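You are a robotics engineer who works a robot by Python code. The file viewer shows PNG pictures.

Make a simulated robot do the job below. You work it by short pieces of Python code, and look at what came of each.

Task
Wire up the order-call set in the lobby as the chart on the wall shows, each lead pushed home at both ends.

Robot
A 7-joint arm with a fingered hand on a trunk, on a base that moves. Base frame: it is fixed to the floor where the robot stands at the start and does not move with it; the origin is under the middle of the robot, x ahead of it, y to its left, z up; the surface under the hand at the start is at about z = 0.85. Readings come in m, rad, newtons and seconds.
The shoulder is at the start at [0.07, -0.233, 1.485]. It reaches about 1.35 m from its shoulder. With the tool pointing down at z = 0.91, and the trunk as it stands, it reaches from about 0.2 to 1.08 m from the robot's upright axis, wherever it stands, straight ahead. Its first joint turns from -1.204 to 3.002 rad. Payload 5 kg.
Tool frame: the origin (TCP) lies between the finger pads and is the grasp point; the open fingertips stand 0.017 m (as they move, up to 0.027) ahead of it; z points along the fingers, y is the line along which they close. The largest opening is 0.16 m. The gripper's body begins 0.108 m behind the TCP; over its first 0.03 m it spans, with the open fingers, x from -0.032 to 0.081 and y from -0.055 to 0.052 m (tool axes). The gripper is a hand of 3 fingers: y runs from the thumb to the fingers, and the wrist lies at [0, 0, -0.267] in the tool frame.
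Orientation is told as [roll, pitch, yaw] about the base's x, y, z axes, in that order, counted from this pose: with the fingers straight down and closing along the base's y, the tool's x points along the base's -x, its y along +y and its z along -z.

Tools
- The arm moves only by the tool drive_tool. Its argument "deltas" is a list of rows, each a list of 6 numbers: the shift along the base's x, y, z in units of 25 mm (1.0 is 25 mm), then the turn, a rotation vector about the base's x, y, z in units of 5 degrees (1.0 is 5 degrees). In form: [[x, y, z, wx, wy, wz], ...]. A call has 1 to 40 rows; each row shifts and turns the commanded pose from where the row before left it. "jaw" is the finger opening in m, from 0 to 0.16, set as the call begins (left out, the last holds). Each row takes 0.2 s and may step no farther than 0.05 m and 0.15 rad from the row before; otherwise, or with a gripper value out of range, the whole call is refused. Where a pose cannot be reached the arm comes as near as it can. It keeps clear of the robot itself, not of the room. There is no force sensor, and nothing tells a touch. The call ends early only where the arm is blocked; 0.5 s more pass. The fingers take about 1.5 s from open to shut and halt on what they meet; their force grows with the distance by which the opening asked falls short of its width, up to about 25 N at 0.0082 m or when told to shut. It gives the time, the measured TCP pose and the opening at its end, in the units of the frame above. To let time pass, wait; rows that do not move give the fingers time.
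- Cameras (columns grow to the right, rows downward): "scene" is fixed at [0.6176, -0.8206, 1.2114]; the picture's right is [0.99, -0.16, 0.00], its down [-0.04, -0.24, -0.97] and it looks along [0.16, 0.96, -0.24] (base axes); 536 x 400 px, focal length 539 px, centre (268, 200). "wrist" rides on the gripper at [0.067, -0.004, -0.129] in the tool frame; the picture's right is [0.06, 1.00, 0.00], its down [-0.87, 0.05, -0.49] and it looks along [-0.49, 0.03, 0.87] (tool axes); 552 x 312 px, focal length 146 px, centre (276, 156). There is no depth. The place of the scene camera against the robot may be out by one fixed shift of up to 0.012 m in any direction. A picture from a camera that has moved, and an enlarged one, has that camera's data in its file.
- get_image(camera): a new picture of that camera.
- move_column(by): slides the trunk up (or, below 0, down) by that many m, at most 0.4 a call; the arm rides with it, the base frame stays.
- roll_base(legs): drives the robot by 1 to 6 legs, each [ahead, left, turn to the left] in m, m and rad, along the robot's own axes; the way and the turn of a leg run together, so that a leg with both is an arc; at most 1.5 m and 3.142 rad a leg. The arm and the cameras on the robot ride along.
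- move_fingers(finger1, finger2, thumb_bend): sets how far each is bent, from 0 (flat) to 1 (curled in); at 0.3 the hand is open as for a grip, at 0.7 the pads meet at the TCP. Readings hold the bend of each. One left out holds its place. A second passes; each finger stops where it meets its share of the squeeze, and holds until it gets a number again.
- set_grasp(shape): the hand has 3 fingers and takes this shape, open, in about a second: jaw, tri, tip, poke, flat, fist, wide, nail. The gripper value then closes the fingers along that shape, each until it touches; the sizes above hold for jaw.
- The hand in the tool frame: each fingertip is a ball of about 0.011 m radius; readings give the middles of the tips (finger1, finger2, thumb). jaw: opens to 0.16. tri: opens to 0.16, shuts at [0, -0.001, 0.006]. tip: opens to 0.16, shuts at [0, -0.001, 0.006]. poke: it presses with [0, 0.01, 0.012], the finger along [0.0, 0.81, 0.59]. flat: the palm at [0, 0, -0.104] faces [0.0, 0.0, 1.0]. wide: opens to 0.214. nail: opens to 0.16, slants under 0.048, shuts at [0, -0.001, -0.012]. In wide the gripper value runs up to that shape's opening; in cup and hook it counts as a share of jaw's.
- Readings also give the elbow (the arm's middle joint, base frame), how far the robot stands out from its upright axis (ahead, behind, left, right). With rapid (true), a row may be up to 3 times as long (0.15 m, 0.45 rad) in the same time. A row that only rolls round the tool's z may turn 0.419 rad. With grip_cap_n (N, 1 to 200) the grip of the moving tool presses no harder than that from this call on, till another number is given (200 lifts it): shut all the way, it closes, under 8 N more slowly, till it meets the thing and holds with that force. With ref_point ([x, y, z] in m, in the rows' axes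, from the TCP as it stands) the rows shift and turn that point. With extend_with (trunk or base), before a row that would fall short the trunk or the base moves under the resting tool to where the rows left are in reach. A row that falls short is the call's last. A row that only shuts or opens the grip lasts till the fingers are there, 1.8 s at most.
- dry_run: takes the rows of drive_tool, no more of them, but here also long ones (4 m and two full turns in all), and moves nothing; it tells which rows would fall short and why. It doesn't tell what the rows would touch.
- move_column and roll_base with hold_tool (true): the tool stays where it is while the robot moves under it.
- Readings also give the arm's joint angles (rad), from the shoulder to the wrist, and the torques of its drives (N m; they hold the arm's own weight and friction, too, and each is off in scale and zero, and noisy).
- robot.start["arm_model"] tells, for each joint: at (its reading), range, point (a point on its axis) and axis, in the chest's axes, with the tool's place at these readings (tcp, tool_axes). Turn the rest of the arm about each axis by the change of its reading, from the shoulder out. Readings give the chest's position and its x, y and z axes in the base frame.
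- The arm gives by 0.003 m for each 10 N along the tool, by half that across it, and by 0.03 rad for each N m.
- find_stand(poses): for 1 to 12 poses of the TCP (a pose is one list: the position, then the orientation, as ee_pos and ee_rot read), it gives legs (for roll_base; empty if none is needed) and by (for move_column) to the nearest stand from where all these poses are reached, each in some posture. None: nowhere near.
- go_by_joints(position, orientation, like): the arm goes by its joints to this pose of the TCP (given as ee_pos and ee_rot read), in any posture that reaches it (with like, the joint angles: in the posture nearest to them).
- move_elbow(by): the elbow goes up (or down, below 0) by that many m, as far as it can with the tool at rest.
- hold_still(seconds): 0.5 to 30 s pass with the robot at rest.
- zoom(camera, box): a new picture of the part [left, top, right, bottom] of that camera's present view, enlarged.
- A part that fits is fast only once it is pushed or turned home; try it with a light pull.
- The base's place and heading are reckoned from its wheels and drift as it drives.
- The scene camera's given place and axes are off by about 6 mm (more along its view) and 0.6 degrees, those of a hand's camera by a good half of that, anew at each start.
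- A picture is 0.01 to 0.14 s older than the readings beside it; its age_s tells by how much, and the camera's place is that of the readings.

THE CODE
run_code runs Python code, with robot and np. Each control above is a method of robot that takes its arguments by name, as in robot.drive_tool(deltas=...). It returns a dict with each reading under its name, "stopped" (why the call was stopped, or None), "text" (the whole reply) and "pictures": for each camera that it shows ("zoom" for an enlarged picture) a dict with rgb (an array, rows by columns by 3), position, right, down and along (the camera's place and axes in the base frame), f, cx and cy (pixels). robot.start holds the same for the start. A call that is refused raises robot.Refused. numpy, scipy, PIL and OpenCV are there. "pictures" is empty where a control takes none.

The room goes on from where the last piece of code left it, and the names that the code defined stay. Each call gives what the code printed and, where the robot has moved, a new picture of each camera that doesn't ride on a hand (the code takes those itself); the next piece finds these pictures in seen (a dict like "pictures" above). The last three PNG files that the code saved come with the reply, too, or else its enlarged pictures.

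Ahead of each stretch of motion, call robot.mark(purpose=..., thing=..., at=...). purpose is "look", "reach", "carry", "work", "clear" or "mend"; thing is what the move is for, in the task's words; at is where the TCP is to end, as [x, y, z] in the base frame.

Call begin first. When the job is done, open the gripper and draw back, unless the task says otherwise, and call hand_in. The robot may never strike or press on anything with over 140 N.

Request:
begin()

```text
The code runs in /workdir/runs/start0.
clock: 0.0
ee_pos: [0.643, 0.2599, 1.1958]
ee_rot: [-0.001, 0.001, -0.001]
finger_gap: 0.1599
shape: jaw
bend: [0.3, 0.3, 0.3]
fingertips: [[0.015, 0.0899, 0.0072], [-0.0149, 0.0899, 0.0071], [0.0002, -0.0921, 0.0051]]
joint angles: [1.967, -0.086, -1.881, 1.663, -1.192, 0.358, 1.758]
joint torques: [49.59, 9.91, 16.73, -5.88, 0.65, -0.1, 0.18]
elbow: [0.5906, -0.1476, 1.6901]
trunk travel left (down, up): [-0.875, 0.065]
robot x, y, heading: [-0.0001, -0.0002, -0.001]
stands out: [0.698, 0.28, 0.362, 0.309]
chest position: [0.0076, -0.0008, 1.4843]
chest axes: [[1.0, 0.0, -0.0047], [0.0, 1.0, 0.0006], [0.0047, -0.0006, 1.0]]
at 0 s; pictures: scene
```

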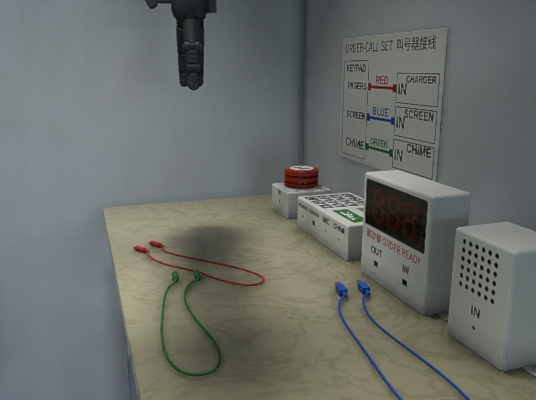

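```python
from PIL import Image
import cv2, json
print({k:v for k,v in robot.start.items() if k not in('pictures','text')})
def save(p,name,s=1):
    im=Image.fromarray(np.asarray(p['rgb']).astype(np.uint8))
    if s!=1: im=im.resize((int(im.width*s),int(im.height*s)),Image.LANCZOS)
    im.save(name)
def info(p): return {k:(np.round(v,4).tolist() if k!='rgb' else v.shape) for k,v in p.items() if not isinstance(v,str)}
w=robot.get_image(camera='wrist'); W0=w['pictures']['wrist']; print(info(W0)); save(W0,'w0.png',2)
S0=robot.start['pictures']['scene']; print(info(S0))
z=robot.zoom(camera='scene',box=[330,20,460,190]); print(info(z['pictures']['zoom'])); save(z['pictures']['zoom'],'z1.png')
z=robot.zoom(camera='scene',box=[260,150,400,270]); save(z['pictures']['zoom'],'z2.png')
```

```text
{'stopped': None, 'clock': 0.0, 'ee_pos': [0.643, 0.2599, 1.1958], 'ee_rot': [-0.001, 0.001, -0.001], 'finger_gap': 0.1599, 'shape': 'jaw', 'bend': [0.3, 0.3, 0.3], 'fingertips': [[0.015, 0.0899, 0.0072], [-0.0149, 0.0899, 0.0071], [0.0002, -0.0921, 0.0051]], 'joint angles': [1.967, -0.086, -1.881, 1.663, -1.192, 0.358, 1.758], 'joint torques': [49.59, 9.91, 16.73, -5.88, 0.65, -0.1, 0.18], 'elbow': [0.5906, -0.1476, 1.6901], 'trunk travel left (down, up)': [-0.875, 0.065], 'robot x, y, heading': [-0.0001, -0.0002, -0.001], 'stands out': [0.698, 0.28, 0.362, 0.309], 'chest position': [0.0076, -0.0008, 1.4843], 'chest axes': [[1.0, 0.0, -0.0047], [0.0, 1.0, 0.0006], [0.0047, -0.0006, 1.0]], 'arm_model': {'at': [1.96611, -0.08604, -1.88129, 1.664, -1.19136, 0.35709, 1.7572], 'range': [[-1.15192, 2.96706], [-0.40143, 2.56563], [-2.56563, 2.56563], [0.03491, 2.51327], [-1.46608, 1.46608], [-2.00713, 2.00713], [-3.00197, 3.00197]], 'point': [[0.063, -0.1443, 0.0009], [0.063, -0.2323, 0.001],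 [0.2176, -0.2178, 0.0664], [0.5799, -0.1481, 0.2071], [0.5967, 0.2556, 0.0726], [0.6298, 0.2616, -0.0154], [0.6303, 0.2615, -0.0704]], 'axis': [[0.0, -1.0, 0.0006], [0.3895, -0.0006, -0.921], [0.9176, 0.0862, 0.388], [-0.3951, 0.305, 0.8665], [0.9177, 0.1742, 0.3571], [-0.1854, 0.9827, -0.0029], [0.0084, -0.0014, -1.0]], 'slides': [False, False, False, False, False, False, False], 'tcp': [0.632, 0.2612, -0.2821], 'tool_axes': [[-1.0, -0.0001, -0.0084], [-0.0001, 1.0, -0.0014], [0.0084, -0.0014, -1.0]]}}
{'position': [0.5778, 0.2543, 1.325], 'right': [-0.0637, 0.998, 0.0002], 'down': [0.8705, 0.0555, 0.4891], 'along': [0.488, 0.0313, -0.8723], 'f': 146.4, 'cx': 276.0, 'cy': 156.0, 'age_s': 0.042, 'rgb': (312, 552, 3)}
{'position': [0.6176, -0.8206, 1.2114], 'right': [0.9871, -0.1598, 0.0], 'down': [-0.0382, -0.236, -0.971], 'along': [0.1552, 0.9585, -0.2391], 'f': 539.3, 'cx': 268.0, 'cy': 200.0, 'age_s': 0.031, 'rgb': (400, 536, 3)}
{'position': [0.6176, -0.8206, 1.2114], 'right': [0.9871, -0.1598, 0.0], 'down': [-0.0382, -0.236, -0.971], 'along': [0.1552, 0.9585, -0.2391], 'f': 1269.0, 'cx': -30.8, 'cy': 423.5, 'age_s': 0.031, 'rgb': (400, 536, 3)}
at 0 s; pictures: w0.png, z1.png, z2.png
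```

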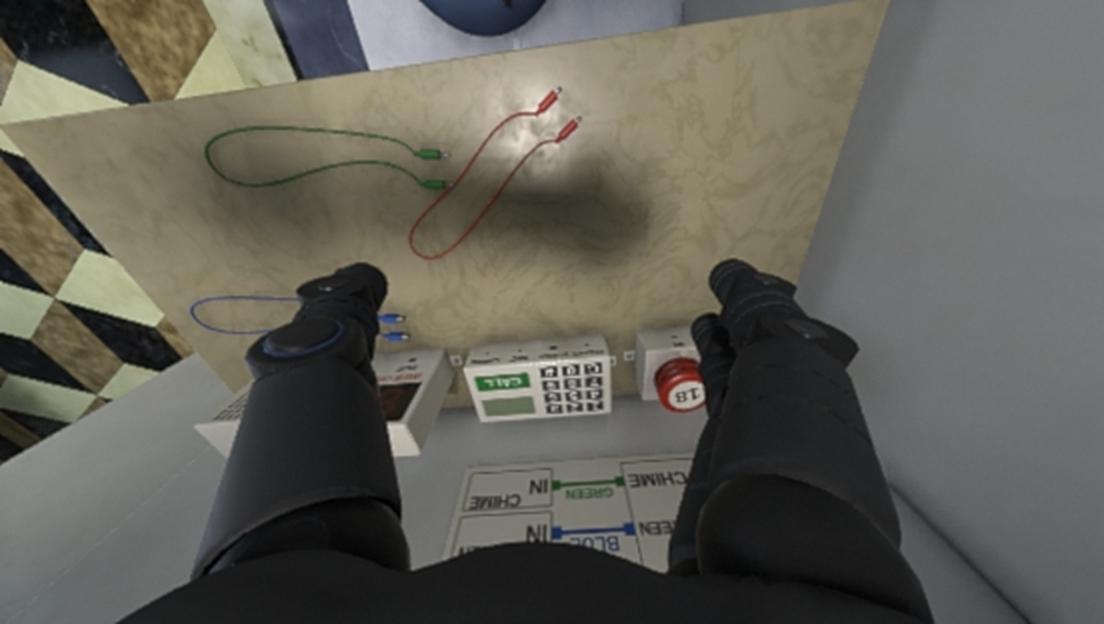

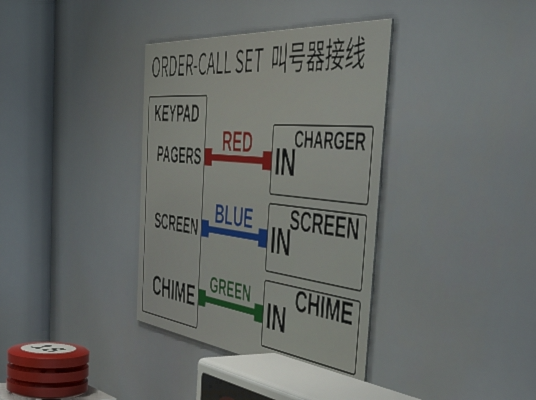

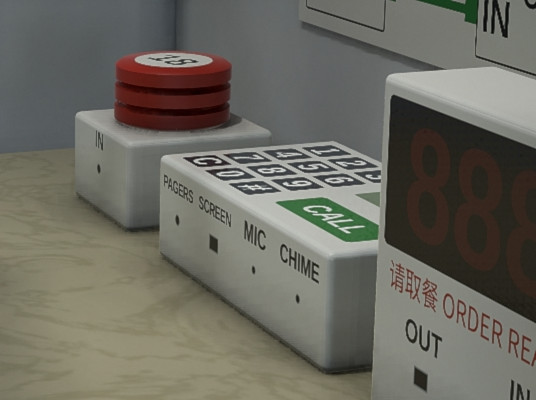

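```python
Z={}
def zm(name,cam,box):
    z=robot.zoom(camera=cam,box=box)['pictures']['zoom']; Z[name]=z; save(z,name+'.png',2); return z
zm('s_red','scene',[125,225,215,292]); zm('s_blue','scene',[325,245,415,312]); zm('s_chime','scene',[440,280,530,347])
print(info(Z['s_red']))
```

```text
{'position': [0.6176, -0.8206, 1.2114], 'right': [0.9871, -0.1598, 0.0], 'down': [-0.0382, -0.236, -0.971], 'along': [0.1552, 0.9585, -0.2391], 'f': 3211.9, 'cx': 851.6, 'cy': -148.4, 'age_s': 0.031, 'rgb': (400, 536, 3)}
at 0 s; pictures: s_red.png, s_blue.png, s_chime.png
```

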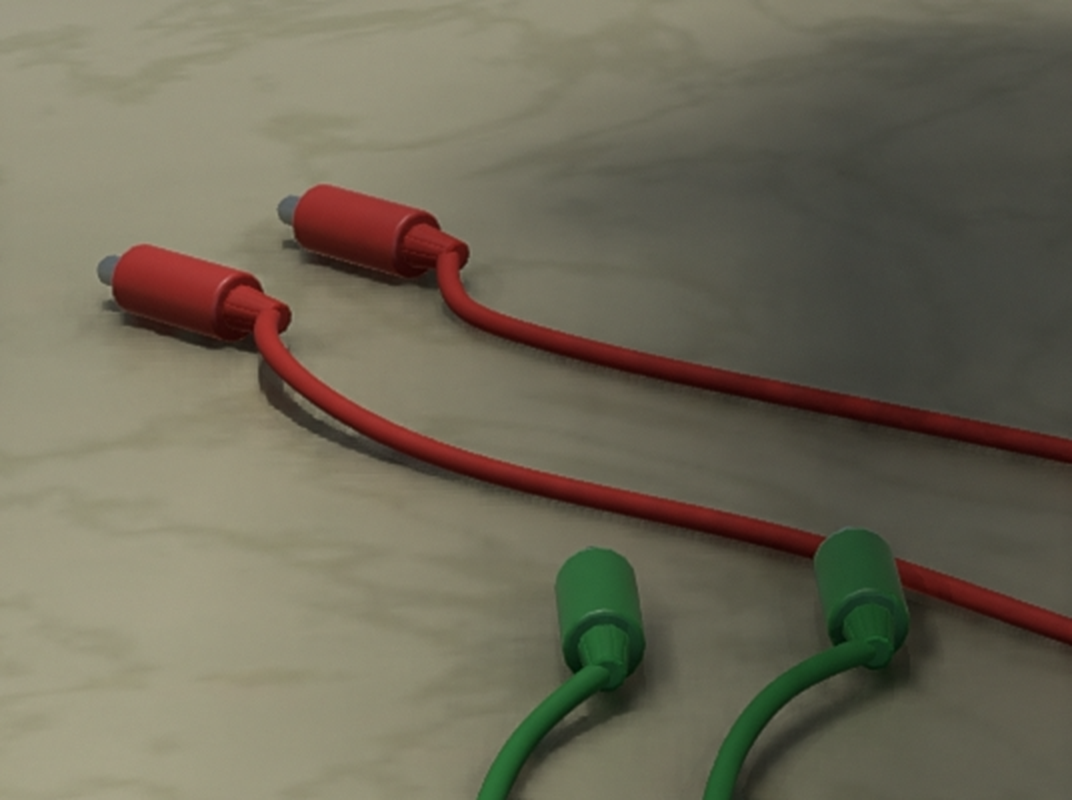

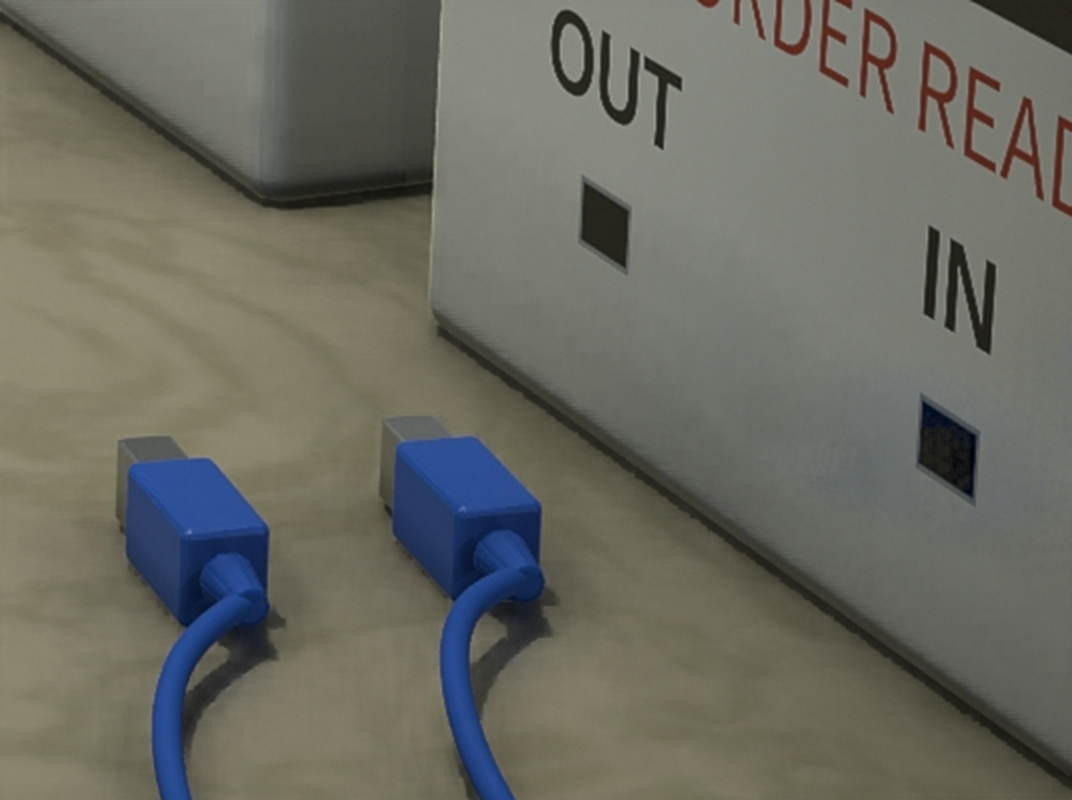

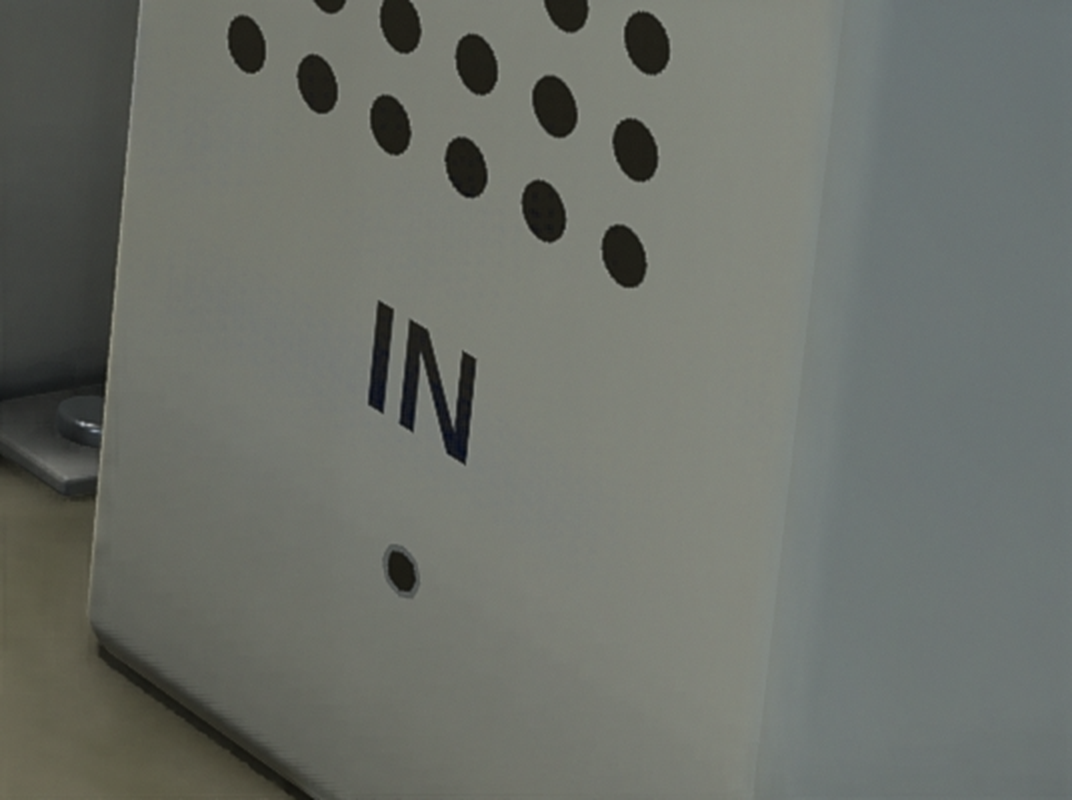

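```python
zm('w_red','wrist',[200,35,310,105]); zm('w_blue','wrist',[170,140,262,192]); zm('w_key','wrist',[250,150,360,212])
print(info(Z['w_red']))
```

```text
{'position': [0.5778, 0.2543, 1.325], 'right': [-0.0637, 0.998, 0.0002], 'down': [0.8705, 0.0555, 0.4891], 'along': [0.488, 0.0313, -0.8723], 'f': 652.4, 'cx': 369.6, 'cy': 539.3, 'age_s': 0.042, 'rgb': (312, 552, 3)}
at 0 s; pictures: w_red.png, w_blue.png, w_key.png
```

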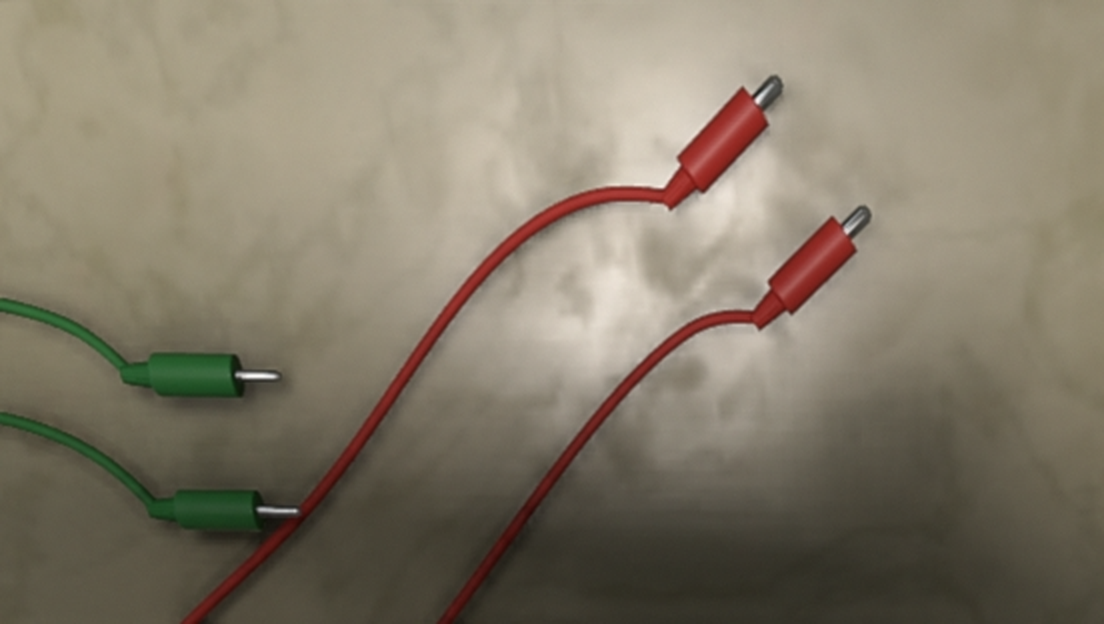

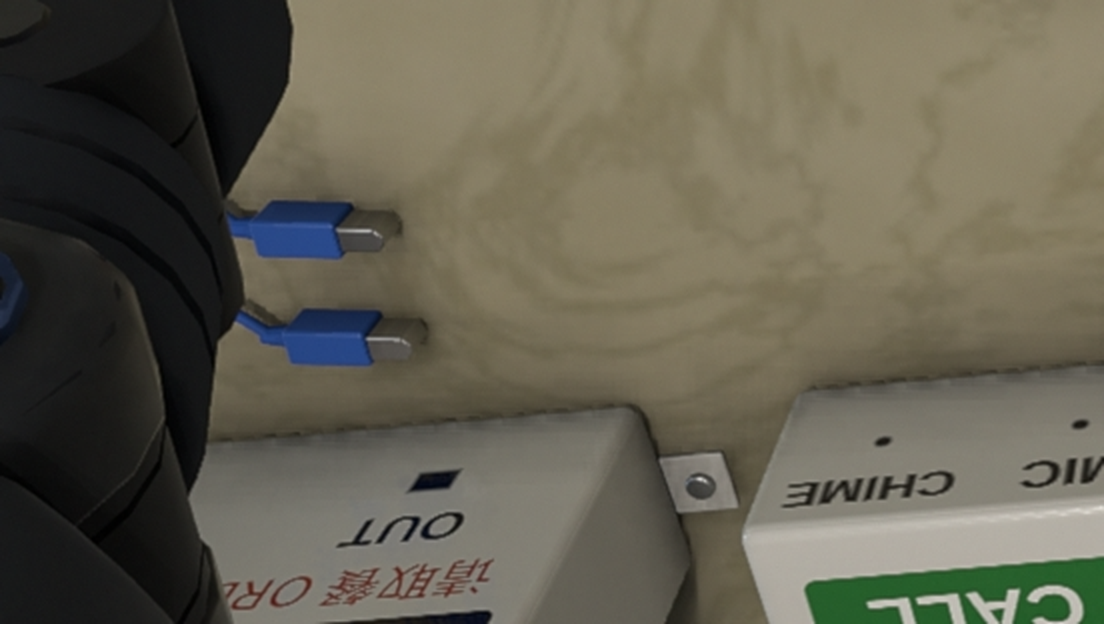

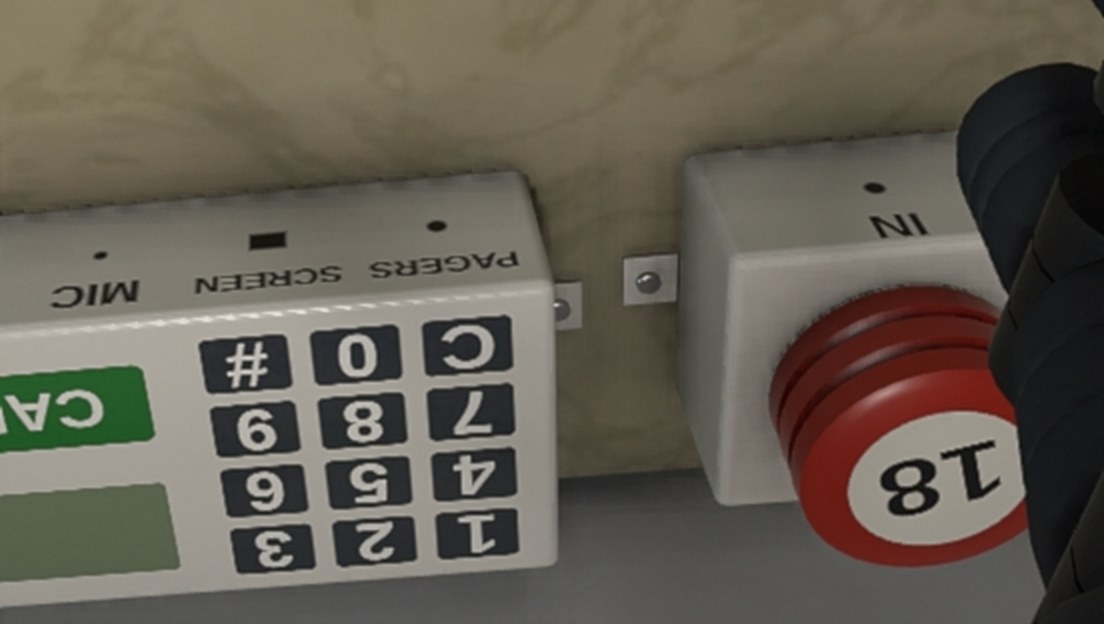

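```python
zm('s_key','scene',[285,195,375,262]); zm('s_chg','scene',[255,160,345,227]); zm('s_hand','scene',[120,0,254,100])
```

```text
at 0 s; pictures: s_key.png, s_chg.png, s_hand.png
```

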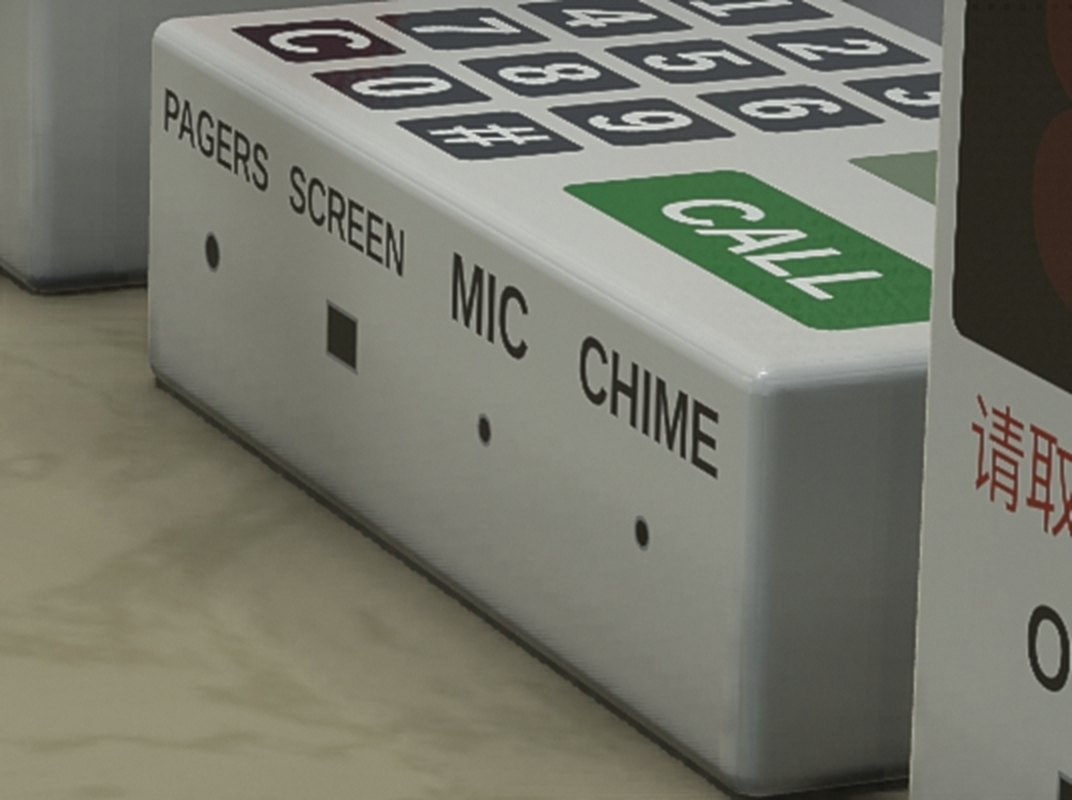

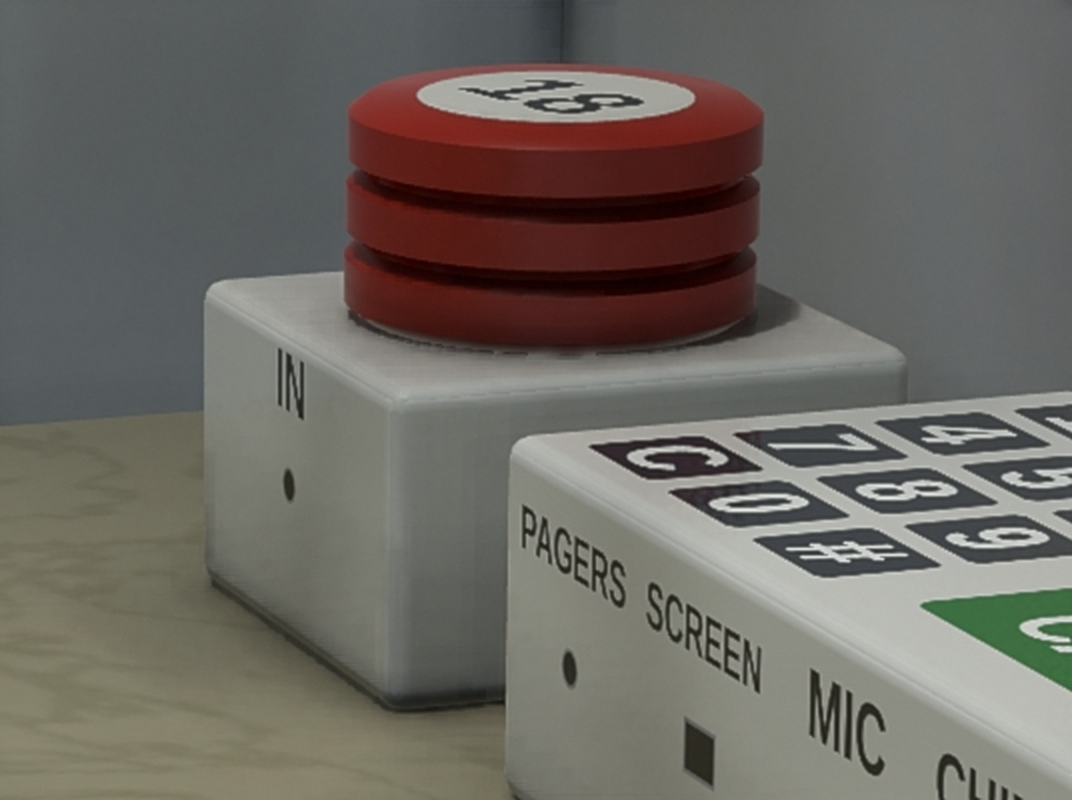

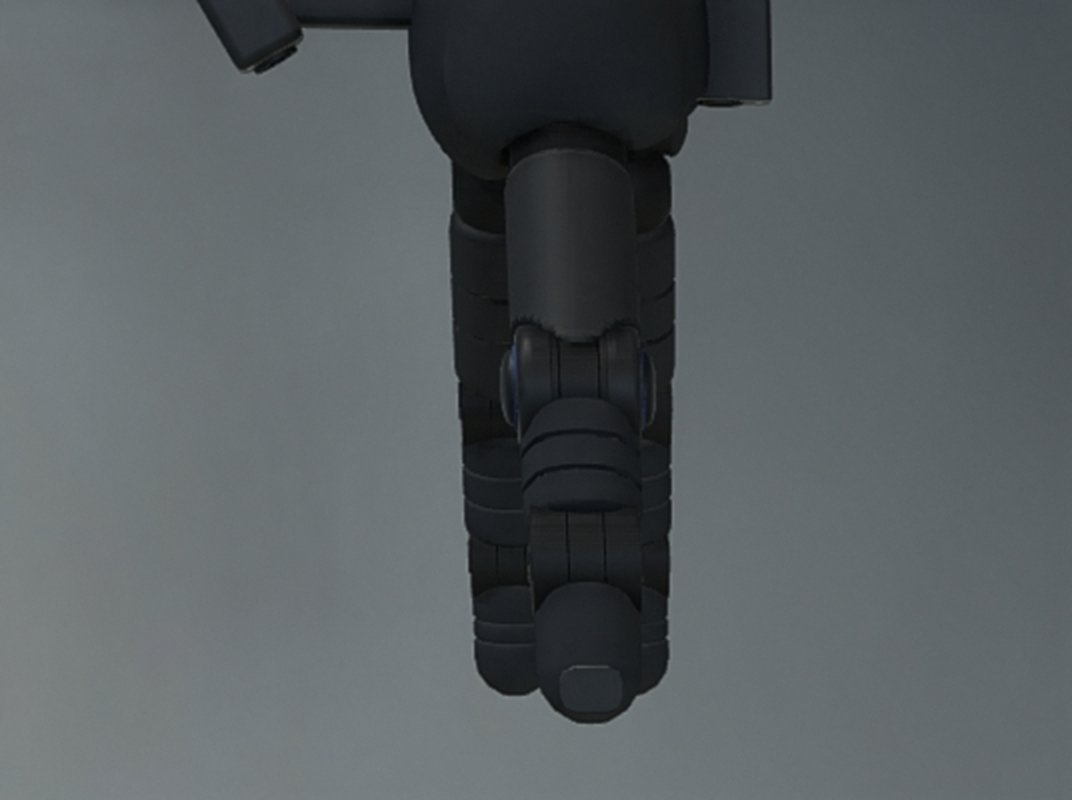

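```python
from scipy.spatial.transform import Rotation as Rot
np.set_printoptions(precision=4,suppress=True,linewidth=160)
def ray(p,u,v,s=2):
    u/=s; v/=s
    d=np.array(p['along'])+np.array(p['right'])*(u-p['cx'])/p['f']+np.array(p['down'])*(v-p['cy'])/p['f']
    return np.array(p['position'],float), d/np.linalg.norm(d)
def tri(rays):
    A=np.zeros((3,3));b=np.zeros(3)
    for o,d in rays:
        M=np.eye(3)-np.outer(d,d);A+=M;b+=M@o
    x=np.linalg.solve(A,b)
    return x,[float(np.linalg.norm((np.eye(3)-np.outer(d,d))@(x-o))) for o,d in rays]
def onz(r,z):
    o,d=r; return o+d*(z-o[2])/d[2]
def proj(p,X,s=2):
    d=np.array(X)-np.array(p['position']);z=d@np.array(p['along'])
    return np.array([p['cx']+p['f']*(d@np.array(p['right']))/z,p['cy']+p['f']*(d@np.array(p['down']))/z])*s
pairs={'PAGERS':(('s_key',212,252),('w_key',436,226)),
'SCREEN':(('s_key',342,336),('w_key',267,241)),
'MIC':(('s_key',484,430),('w_key',100,255)),
'CHIME':(('s_key',642,533),('w_blue',883,441)),
'chgIN':(('s_chg',289,485),('w_key',875,188)),
'OUT':(('s_blue',605,224),('w_blue',434,481)),
'red1tip':(('s_red',103,268),('w_red',777,79)),
'red2tip':(('s_red',284,208),('w_red',866,209)),
'red1tail':(('s_red',275,318),('w_red',668,203)),
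'red2tail':(('s_red',453,253),('w_red',757,323)),
'g1tail':(('s_red',607,674),('w_red',123,374)),
'g2tail':(('s_red',874,652),('w_red',151,509)),
}
for k,(a,b) in pairs.items():
    x,e=tri([ray(Z[a[0]],a[1],a[2]),ray(Z[b[0]],b[1],b[2])]); print(k,x,np.round(e,4))
```

```text
PAGERS [0.8878 0.3388 0.8826] [0.0024 0.0024]
SCREEN [0.8981 0.2772 0.8831] [0.0024 0.0024]
MIC [0.9083 0.2158 0.8834] [0.0024 0.0024]
CHIME [0.9186 0.1548 0.8837] [0.0024 0.0024]
chgIN [0.8619 0.4959 0.8814] [0.0023 0.0023]
OUT [0.9423 0.0131 0.8848] [0.0025 0.0025]
red1tip [0.5115 0.2611 0.8526] [0.0021 0.0021]
red2tip [0.5408 0.2904 0.8522] [0.0018 0.0018]
red1tail [0.5427 0.2306 0.8522] [0.0014 0.0014]
red2tail [0.5718 0.2596 0.8524] [0.001 0.001]
g1tail [0.5988 0.0595 0.8539] [0.0011 0.0011]
g2tail [0.6377 0.0621 0.8537] [0.0006 0.0006]
at 0 s; pictures: none, as the robot has not moved
```

```python
zc=0.853
def P(n,u,v,z=zc): return onz(ray(Z[n],u,v),z)
def ln(a,b): return np.linalg.norm(a-b)*1000
for nm,pts in {'red1':[(777,79),(757,104),(693,177),(668,203)],'red2':[(866,209),(845,233),(780,300),(757,323)],'g1':[(281,376),(238,375),(149,374),(123,374)],'g2':[(299,511),(259,510),(175,509),(151,509)]}.items():
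    q=[P('w_red',*p) for p in pts]; d=q[0]-q[3]
    print(nm,'pin',ln(q[0],q[1]),'body',ln(q[1],q[2]),'boot',ln(q[2],q[3]),'yaw',np.degrees(np.arctan2(d[1],d[0])),'bodyc',(q[1]+q[2])/2)
print('g dia',ln(P('w_red',190,353),P('w_red',190,397)),'pin',ln(P('w_red',260,370),P('w_red',260,381)))
print('r dia',ln(P('w_red',711,124),P('w_red',738,157)))
zt=0.860
for nm,pts in {'b1':[(127,463),(210,458),(267,526),(183,533)],'b2':[(395,442),(474,436),(540,504),(458,512)]}.items():
    q=[P('s_blue',*p,z=zt) for p in pts]; print(nm,q,[ln(q[i],q[(i+1)%4]) for i in range(4)])
for a,b in [((183,533),(255,221)),((127,463),(336,222)),((210,458),(344,257)),((267,526),(258,258)),((458,512),(287,331)),((395,442),(366,332)),((474,436),(374,364)),((540,504),(291,364))]:
    print(tri([ray(Z['s_blue'],*a),ray(Z['w_blue'],*b)]))
# plane of device fronts
n=np.array([np.cos(np.radians(9.5)),np.sin(np.radians(9.5)),0])
def onplane(r,p0,n): o,d=r; return o+d*((p0-o)@n)/(d@n)
OUT=np.array([0.9423,0.0131,0.8848])
for k in [[0.8878,0.3388,0.8826],[0.9186,0.1548,0.8837],[0.8619,0.4959,0.8814],OUT]: print(np.array(k)@n)
print('scrIN',onplane(ray(Z['s_blue'],948,449),OUT,n),'chimeIN',onplane(ray(Z['s_chime'],401,571),OUT,n))
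print('scr top',onplane(ray(S0,366,173,1),OUT,n),onplane(ray(S0,431,199,1),OUT,n),'chime top',onplane(ray(S0,457,228,1),OUT,n), 'chime bottom',onplane(ray(Z['s_chime'],98,655),OUT,n),'scr bottom',onplane(ray(Z['s_blue'],438,335),OUT,n),'key top',onplane(ray(Z['s_key'],750,380),OUT,n))
for nm,p in {'box':(771,102),'boxl':(700,103),'cam':(275,58),'palmR':(708,60),'palmL':(410,40),'f2':(675,230),'f1':(450,230)}.items():
    print(nm,onplane(ray(Z['s_hand'],*p),np.array([0,0.26,0]),np.array([0,1,0]))-np.array(robot.start['ee_pos']))
```

```text
red1 pin 8.21904825762452 body 25.92895996235902 boot 10.017817502142117 yaw 136.3989981363534 bodyc [0.525  0.2467 0.853 ]
red2 pin 8.620313574790508 body 26.208782093049397 boot 9.42065952716702 yaw 135.9740985606051 bodyc [0.5549 0.2754 0.853 ]
g1 pin 13.645548191239536 body 28.27570857912897 boot 8.275160416203587 yaw 93.01203345895719 bodyc [0.5965 0.0815 0.853 ]
g2 pin 13.282271089275705 body 27.92800942931743 boot 7.9946073825968265 yaw 92.93588499946114 bodyc [0.636  0.0837 0.853 ]
g dia 12.591684243024194 pin 3.1335244962782176
r dia 11.24709670279101
b1 [array([ 0.8637, -0.008 ,  0.86  ]), array([ 0.8757, -0.0081,  0.86  ]), array([ 0.8764, -0.0324,  0.86  ]), array([ 0.8644, -0.0329,  0.86  ])] [np.float64(12.0207441356917), np.float64(24.36110132753998), np.float64(12.053893383206457), np.float64(24.954923919605537)]
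b2 [array([ 0.9033, -0.0067,  0.86  ]), array([ 0.915 , -0.0063,  0.86  ]), array([ 0.9159, -0.0311,  0.86  ]), array([ 0.9038, -0.032 ,  0.86  ])] [np.float64(11.763234651205993), np.float64(24.81651937806409), np.float64(12.12335601876629), np.float64(25.340601784234842)]
(array([ 0.8644, -0.037 ,  0.8626]), [0.0015511699541341398, 0.0015511699541342653])
(array([ 0.8635, -0.0126,  0.8627]), [0.0013316276238744481, 0.0013316276238746069])
(array([ 0.8757, -0.0124,  0.8627]), [0.0015524887529582898, 0.0015524887529583425])
(array([ 0.8764, -0.0381,  0.8637]), [0.002137275776499588, 0.0021372757764994256])
(array([ 0.9041, -0.0355,  0.8627]), [0.0018930784516884242, 0.001893078451688379])
(array([ 0.9032, -0.0108,  0.8627]), [0.0016516697321346042, 0.001651669732134756])
(array([ 0.915 , -0.0104,  0.8629]), [0.0018687133243267583, 0.0018687133243267954])
(array([ 0.9158, -0.0362,  0.8636]), [0.0021978331843327784, 0.002197833184332836])
0.9315424859103516
0.9315513229593336
0.9319266677112499
0.9315390459653081
scrIN [ 0.9566 -0.0721  0.8822] chimeIN [ 0.9833 -0.2317  0.883 ]
scr top [0.9338 0.0639 1.0324] [ 0.9651 -0.123   1.0296] chime top [ 0.9751 -0.183   1.004 ] chime bottom [ 0.9753 -0.1842  0.8488] scr bottom [0.9339 0.0632 0.847 ] key top [0.9239 0.123  0.9176]
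box [0.0503 0.0001 0.1159]
boxl [0.0335 0.0001 0.1155]
cam [-0.0647  0.0001  0.124 ]
palmR [0.0357 0.0001 0.1251]
palmL [-0.0335  0.0001  0.1284]
f2 [0.0268 0.0001 0.0867]
f1 [-0.026   0.0001  0.0861]
at 0 s; pictures: none, as the robot has not moved
```

```python
def show(r):
    for k in ['stopped','clock','ee_pos','ee_rot','finger_gap','shape','bend','fingertips','joint angles','joint torques','elbow','trunk travel left (down, up)']:
        print(k,r.get(k),end='; ')
    print()
robot.mark(purpose='reach',thing='green lead',at=[0.5965,0.0815,0.87])
r=robot.set_grasp(shape='tip'); show(r); print(r['text'])
w=robot.get_image(camera='wrist')['pictures']['wrist']; save(w,'w1.png',2)
```

```text
stopped None; clock 0.9; ee_pos [0.6428, 0.2599, 1.1957]; ee_rot [-0.001, 0.001, -0.001]; finger_gap 0.1599; shape tip; bend [0.3, 0.3, 0.3]; fingertips [[0.015, 0.0899, 0.0072], [-0.0149, 0.0899, 0.0071], [0.0002, -0.0921, 0.0051]]; joint angles [1.965, -0.086, -1.881, 1.665, -1.192, 0.358, 1.758]; joint torques [50.89, 8.9, 15.71, -4.06, 0.39, -0.16, 0.28]; elbow [0.5874, -0.1506, 1.6888]; trunk travel left (down, up) [-0.875, 0.065]; 
clock: 0.9
ee_pos: [0.6428, 0.2599, 1.1957]
ee_rot: [-0.001, 0.001, -0.001]
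finger_gap: 0.1599
shape: tip
bend: [0.3, 0.3, 0.3]
fingertips: [[0.015, 0.0899, 0.0072], [-0.0149, 0.0899, 0.0071], [0.0002, -0.0921, 0.0051]]
joint angles: [1.965, -0.086, -1.881, 1.665, -1.192, 0.358, 1.758]
joint torques: [50.89, 8.9, 15.71, -4.06, 0.39, -0.16, 0.28]
elbow: [0.5874, -0.1506, 1.6888]
trunk travel left (down, up): [-0.875, 0.065]
robot x, y, heading: [-0.0001, -0.0002, -0.001]
stands out: [0.698, 0.28, 0.362, 0.309]
chest position: [0.0076, -0.0008, 1.4843]
chest axes: [[1.0, 0.0, -0.0047], [0.0, 1.0, 0.0006], [0.0047, -0.0006, 1.0]]
at 1 s; pictures: scene, w1.png
```

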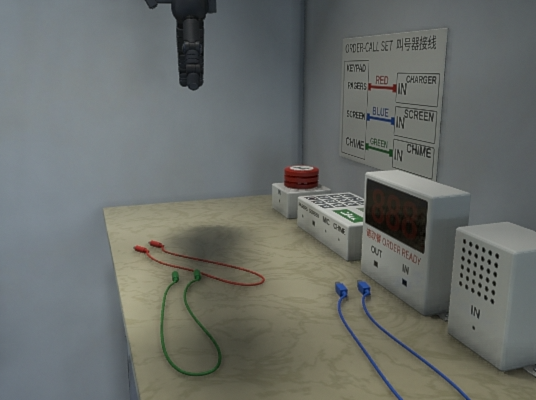

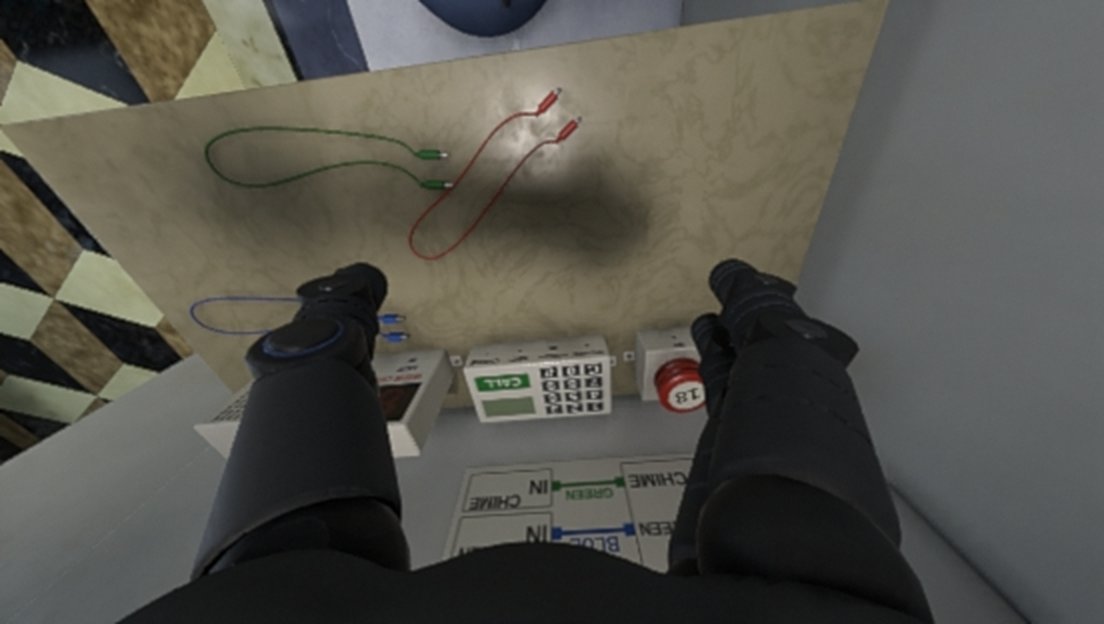

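```python
R0=np.diag([-1.,1,-1])
def Rrpy(rpy): return Rot.from_euler('xyz',rpy).as_matrix()@R0
def rpy(R): return Rot.from_matrix(R@R0.T).as_euler('xyz')
def Ryt(yaw,tilt,roll=0): return Rrpy(np.radians([roll,-tilt,yaw]))
last=r
cmd={'p':np.array(r['ee_pos']),'R':Rrpy(r['ee_rot'])}
def meas(r=None):
    r=r or last; return np.array(r['ee_pos']),Rrpy(r['ee_rot'])
def rows_from(poses,p0=None,Ra=None):
    p0=cmd['p'] if p0 is None else p0; Ra=cmd['R'] if Ra is None else Ra
    rows=[]
    for p,R in poses:
        rows.append(list((p-p0)/0.025)+list(Rot.from_matrix(R@Ra.T).as_rotvec()/np.radians(5))); p0,Ra=p,R
    return [[float(x) for x in a] for a in rows]
def path(wps,v=0.035,w=0.12,ease=True,smooth=0):
    # waypoints -> evenly timed poses, eased at both ends, corners rounded
    P=[cmd['p']]+[np.array(a[0],float) for a in wps]; Rs=[cmd['R']]+[a[1] for a in wps]
    rv=[Rot.from_matrix(Rs[i+1]@Rs[i].T).as_rotvec() for i in range(len(wps))]
    c=np.array([max(np.linalg.norm(P[i+1]-P[i])/v,np.linalg.norm(rv[i])/w,1e-6) for i in range(len(wps))]); C=np.r_[0,np.cumsum(c)]
    def at(s):
        s=min(max(s,0),C[-1]); i=min(np.searchsorted(C,s,side='right')-1,len(c)-1); f=(s-C[i])/c[i]
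        return P[i]+f*(P[i+1]-P[i]),Rot.from_rotvec(rv[i]*f).as_matrix()@Rs[i]
    n=int(np.ceil(C[-1]-1e-9))+(2 if ease and C[-1]>2 else 0); n=max(n,1)
    wt=np.ones(n)
    if ease and C[-1]>2: wt[0]=wt[-1]=0.33; wt[1]=min(wt[1],0.67); wt[-2]=min(wt[-2],0.67)
    S=np.cumsum(wt)/wt.sum()*C[-1]; out=[]
    for s in S:
        p,R=at(s); h=min(smooth,s,C[-1]-s)
        if h>0: p=np.mean([at(s+t)[0] for t in np.linspace(-h,h,7)],axis=0)
        out.append((p,R))
    return out
def drive(poses,quiet=False,**kw):
    global last
    for i in range(0,len(poses),40):
        ch=poses[i:i+40]
        r=robot.drive_tool(deltas=rows_from(ch),**kw); last=r; kw.pop('jaw',None)
        cmd['p'],cmd['R']=ch[-1]
        p,R=meas(r); e=p-cmd['p']; er=Rot.from_matrix(R@cmd['R'].T).as_rotvec()
        if not quiet: show(r)
        print('err mm',np.round(e*1000,1),'deg',np.round(np.degrees(er),2))
        if r['stopped']: print('STOPPED',r['text']); break
    return r
def dry(poses):
    r=robot.dry_run(deltas=rows_from(poses)); print(r['text']); return r
print(robot.find_stand(poses=[[0.5965,0.0815,0.867]+list(np.radians([0,-30,93])),[0.525,0.2467,0.867]+list(np.radians([0,-30,136])),[0.87,-0.025,0.867]+list(np.radians([0,-30,92])),[0.85,0.494,0.89]+list(np.radians([0,-30,9.5])),[0.97,-0.234,0.89]+list(np.radians([0,-30,9.5]))])['text'])
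for t in (0,30,45):
    print('tilt',t)
    dry([(np.array([0.5965,0.05,0.97]),Ryt(93,t)),(np.array([0.5965,0.0815,0.867]),Ryt(93,t)),(np.array([0.85,0.14,0.92]),Ryt(9.5,t)),(np.array([0.905,0.152,0.89]),Ryt(9.5,t)),(np.array([0.85,0.494,0.89]),Ryt(9.5,t)),(np.array([0.97,-0.234,0.89]),Ryt(9.5,t))])
```

```text
legs: [[0.075, 0.15, 0.0]]
by: 0.0
tilt 0
would fall short: row 5, 6 (row 5: joint 2 at its end (1 is at the shoulder); short by 0.214 m and 0.0 rad; another posture of the arm reaches the last pose; with extend_with the robot looks for a place from which the rows are in reach)
fingertips at the last pose, as now bent (base frame): [[0.94, -0.147, 0.884], [0.969, -0.142, 0.884], [0.985, -0.324, 0.886]]
tilt 30
would fall short: row 5 (row 5: the arm would meet the robot's body; short by 0.017 m and 0.0 rad; another posture of the arm reaches the last pose; with extend_with the robot looks for a place from which the rows are in reach)
fingertips at the last pose, as now bent (base frame): [[0.945, -0.146, 0.878], [0.971, -0.142, 0.893], [0.987, -0.324, 0.887]]
tilt 45
every row is in reach
fingertips at the last pose, as now bent (base frame): [[0.949, -0.146, 0.876], [0.97, -0.142, 0.897], [0.988, -0.324, 0.888]]
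at 1 s; pictures: scene
```

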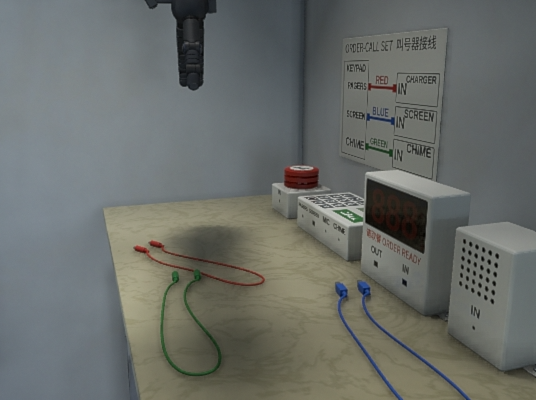

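```python
robot.mark(purpose='reach',thing='green lead',at=[0.5965,0.0815,0.87])
r=drive(path([([0.598,0.065,0.95],Ryt(90,20))]),jaw=0.036)
w=robot.get_image(camera='wrist')['pictures']['wrist']; W1=w; save(w,'w1.png',2)
def zat(name,cam,X,half,pic=None):
    pic=pic or robot.get_image(camera=cam)['pictures'][cam]
    u,v=proj(pic,X,1); H,Wd=pic['rgb'].shape[:2]; hh=half*H/Wd
    u=min(max(u,half),Wd-half); v=min(max(v,hh),H-hh)
    return zm(name,cam,[float(u-half),float(v-hh),float(u+half),float(v+hh)])
zat('s_h1','scene',cmd['p']+[0,0,0.04],110,S0)
zat('w_g1','wrist',[0.61,0.085,0.853],60,w)
```

```text
stopped None; clock 5.3; ee_pos [0.5968, 0.067, 0.9506]; ee_rot [0.006, -0.349, 1.57]; finger_gap 0.0362; shape tip; bend [0.61, 0.61, 0.61]; fingertips [[0.0158, 0.0276, 0.0067], [-0.0143, 0.0284, 0.0062], [0.0, -0.0291, 0.0053]]; joint angles [1.688, 0.38, -2.18, 2.032, -0.663, -0.134, -0.042]; joint torques [50.96, 0.73, 14.9, 3.33, 1.55, -0.07, 0.37]; elbow [0.6031, -0.4117, 1.5258]; trunk travel left (down, up) [-0.875, 0.065]; 
err mm [-1.2  2.   0.6] deg [-0.    0.32  0.07]
at 5 s; pictures: scene, w1.png, s_h1.png, w_g1.png
```

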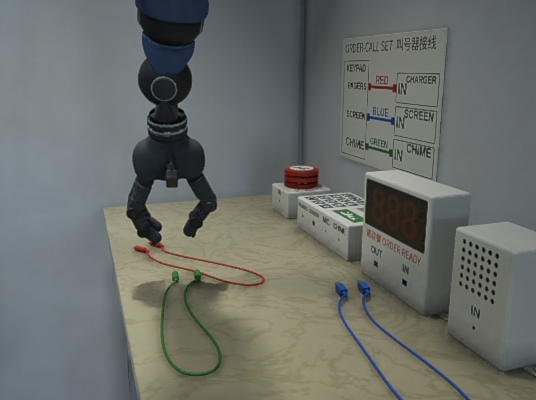

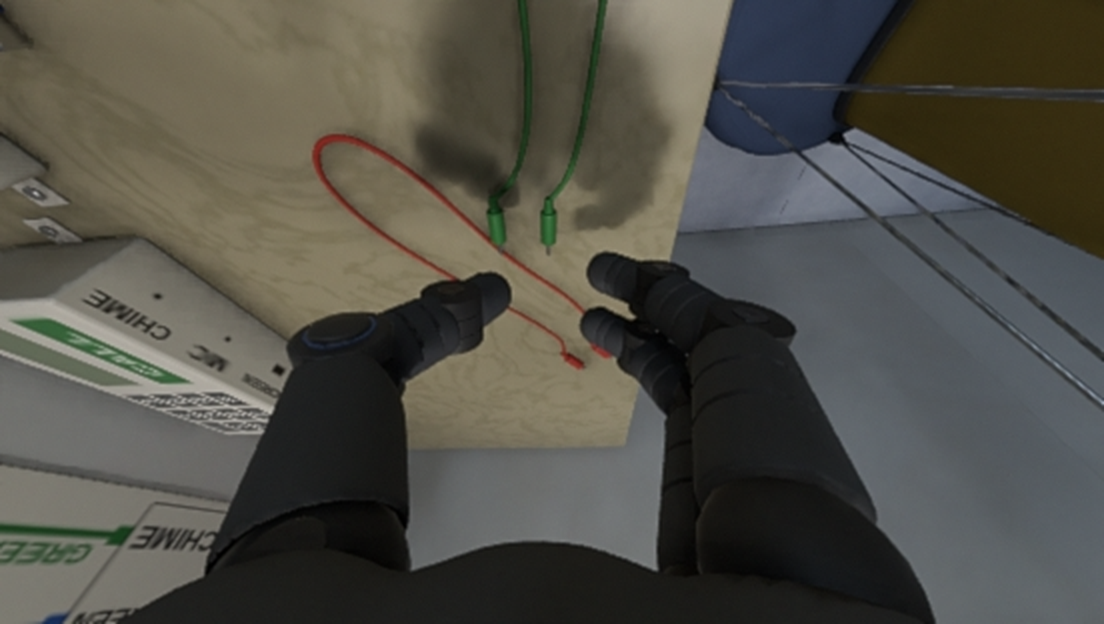

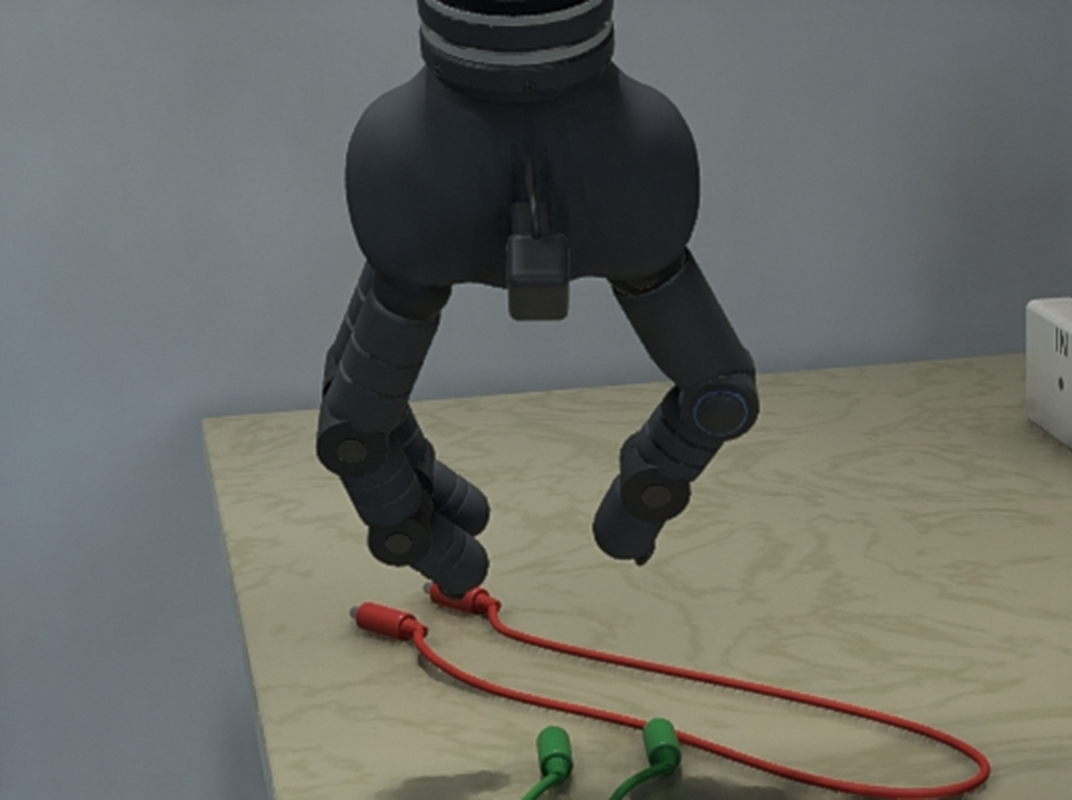

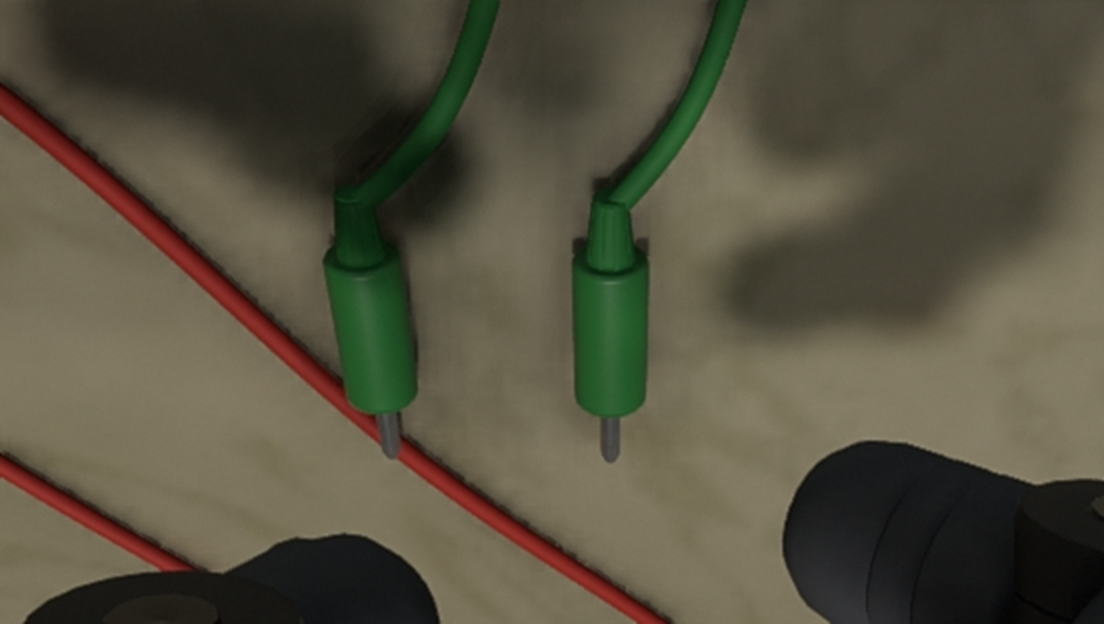

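```python
zat('s_h1b','scene',cmd['p']+[0,0,0.01],50,S0)
zm('w_h1','wrist',[200,110,350,195])
print(info(W1))
```

```text
{'position': [0.6021, -0.0416, 1.0505], 'right': [-0.9982, -0.0584, -0.0154], 'down': [-0.0497, 0.649, 0.7591], 'along': [-0.0344, 0.7586, -0.6507], 'f': 146.4, 'cx': 276.0, 'cy': 156.0, 'age_s': 0.031, 'rgb': (312, 552, 3)}
at 5 s; pictures: s_h1b.png, w_h1.png
```

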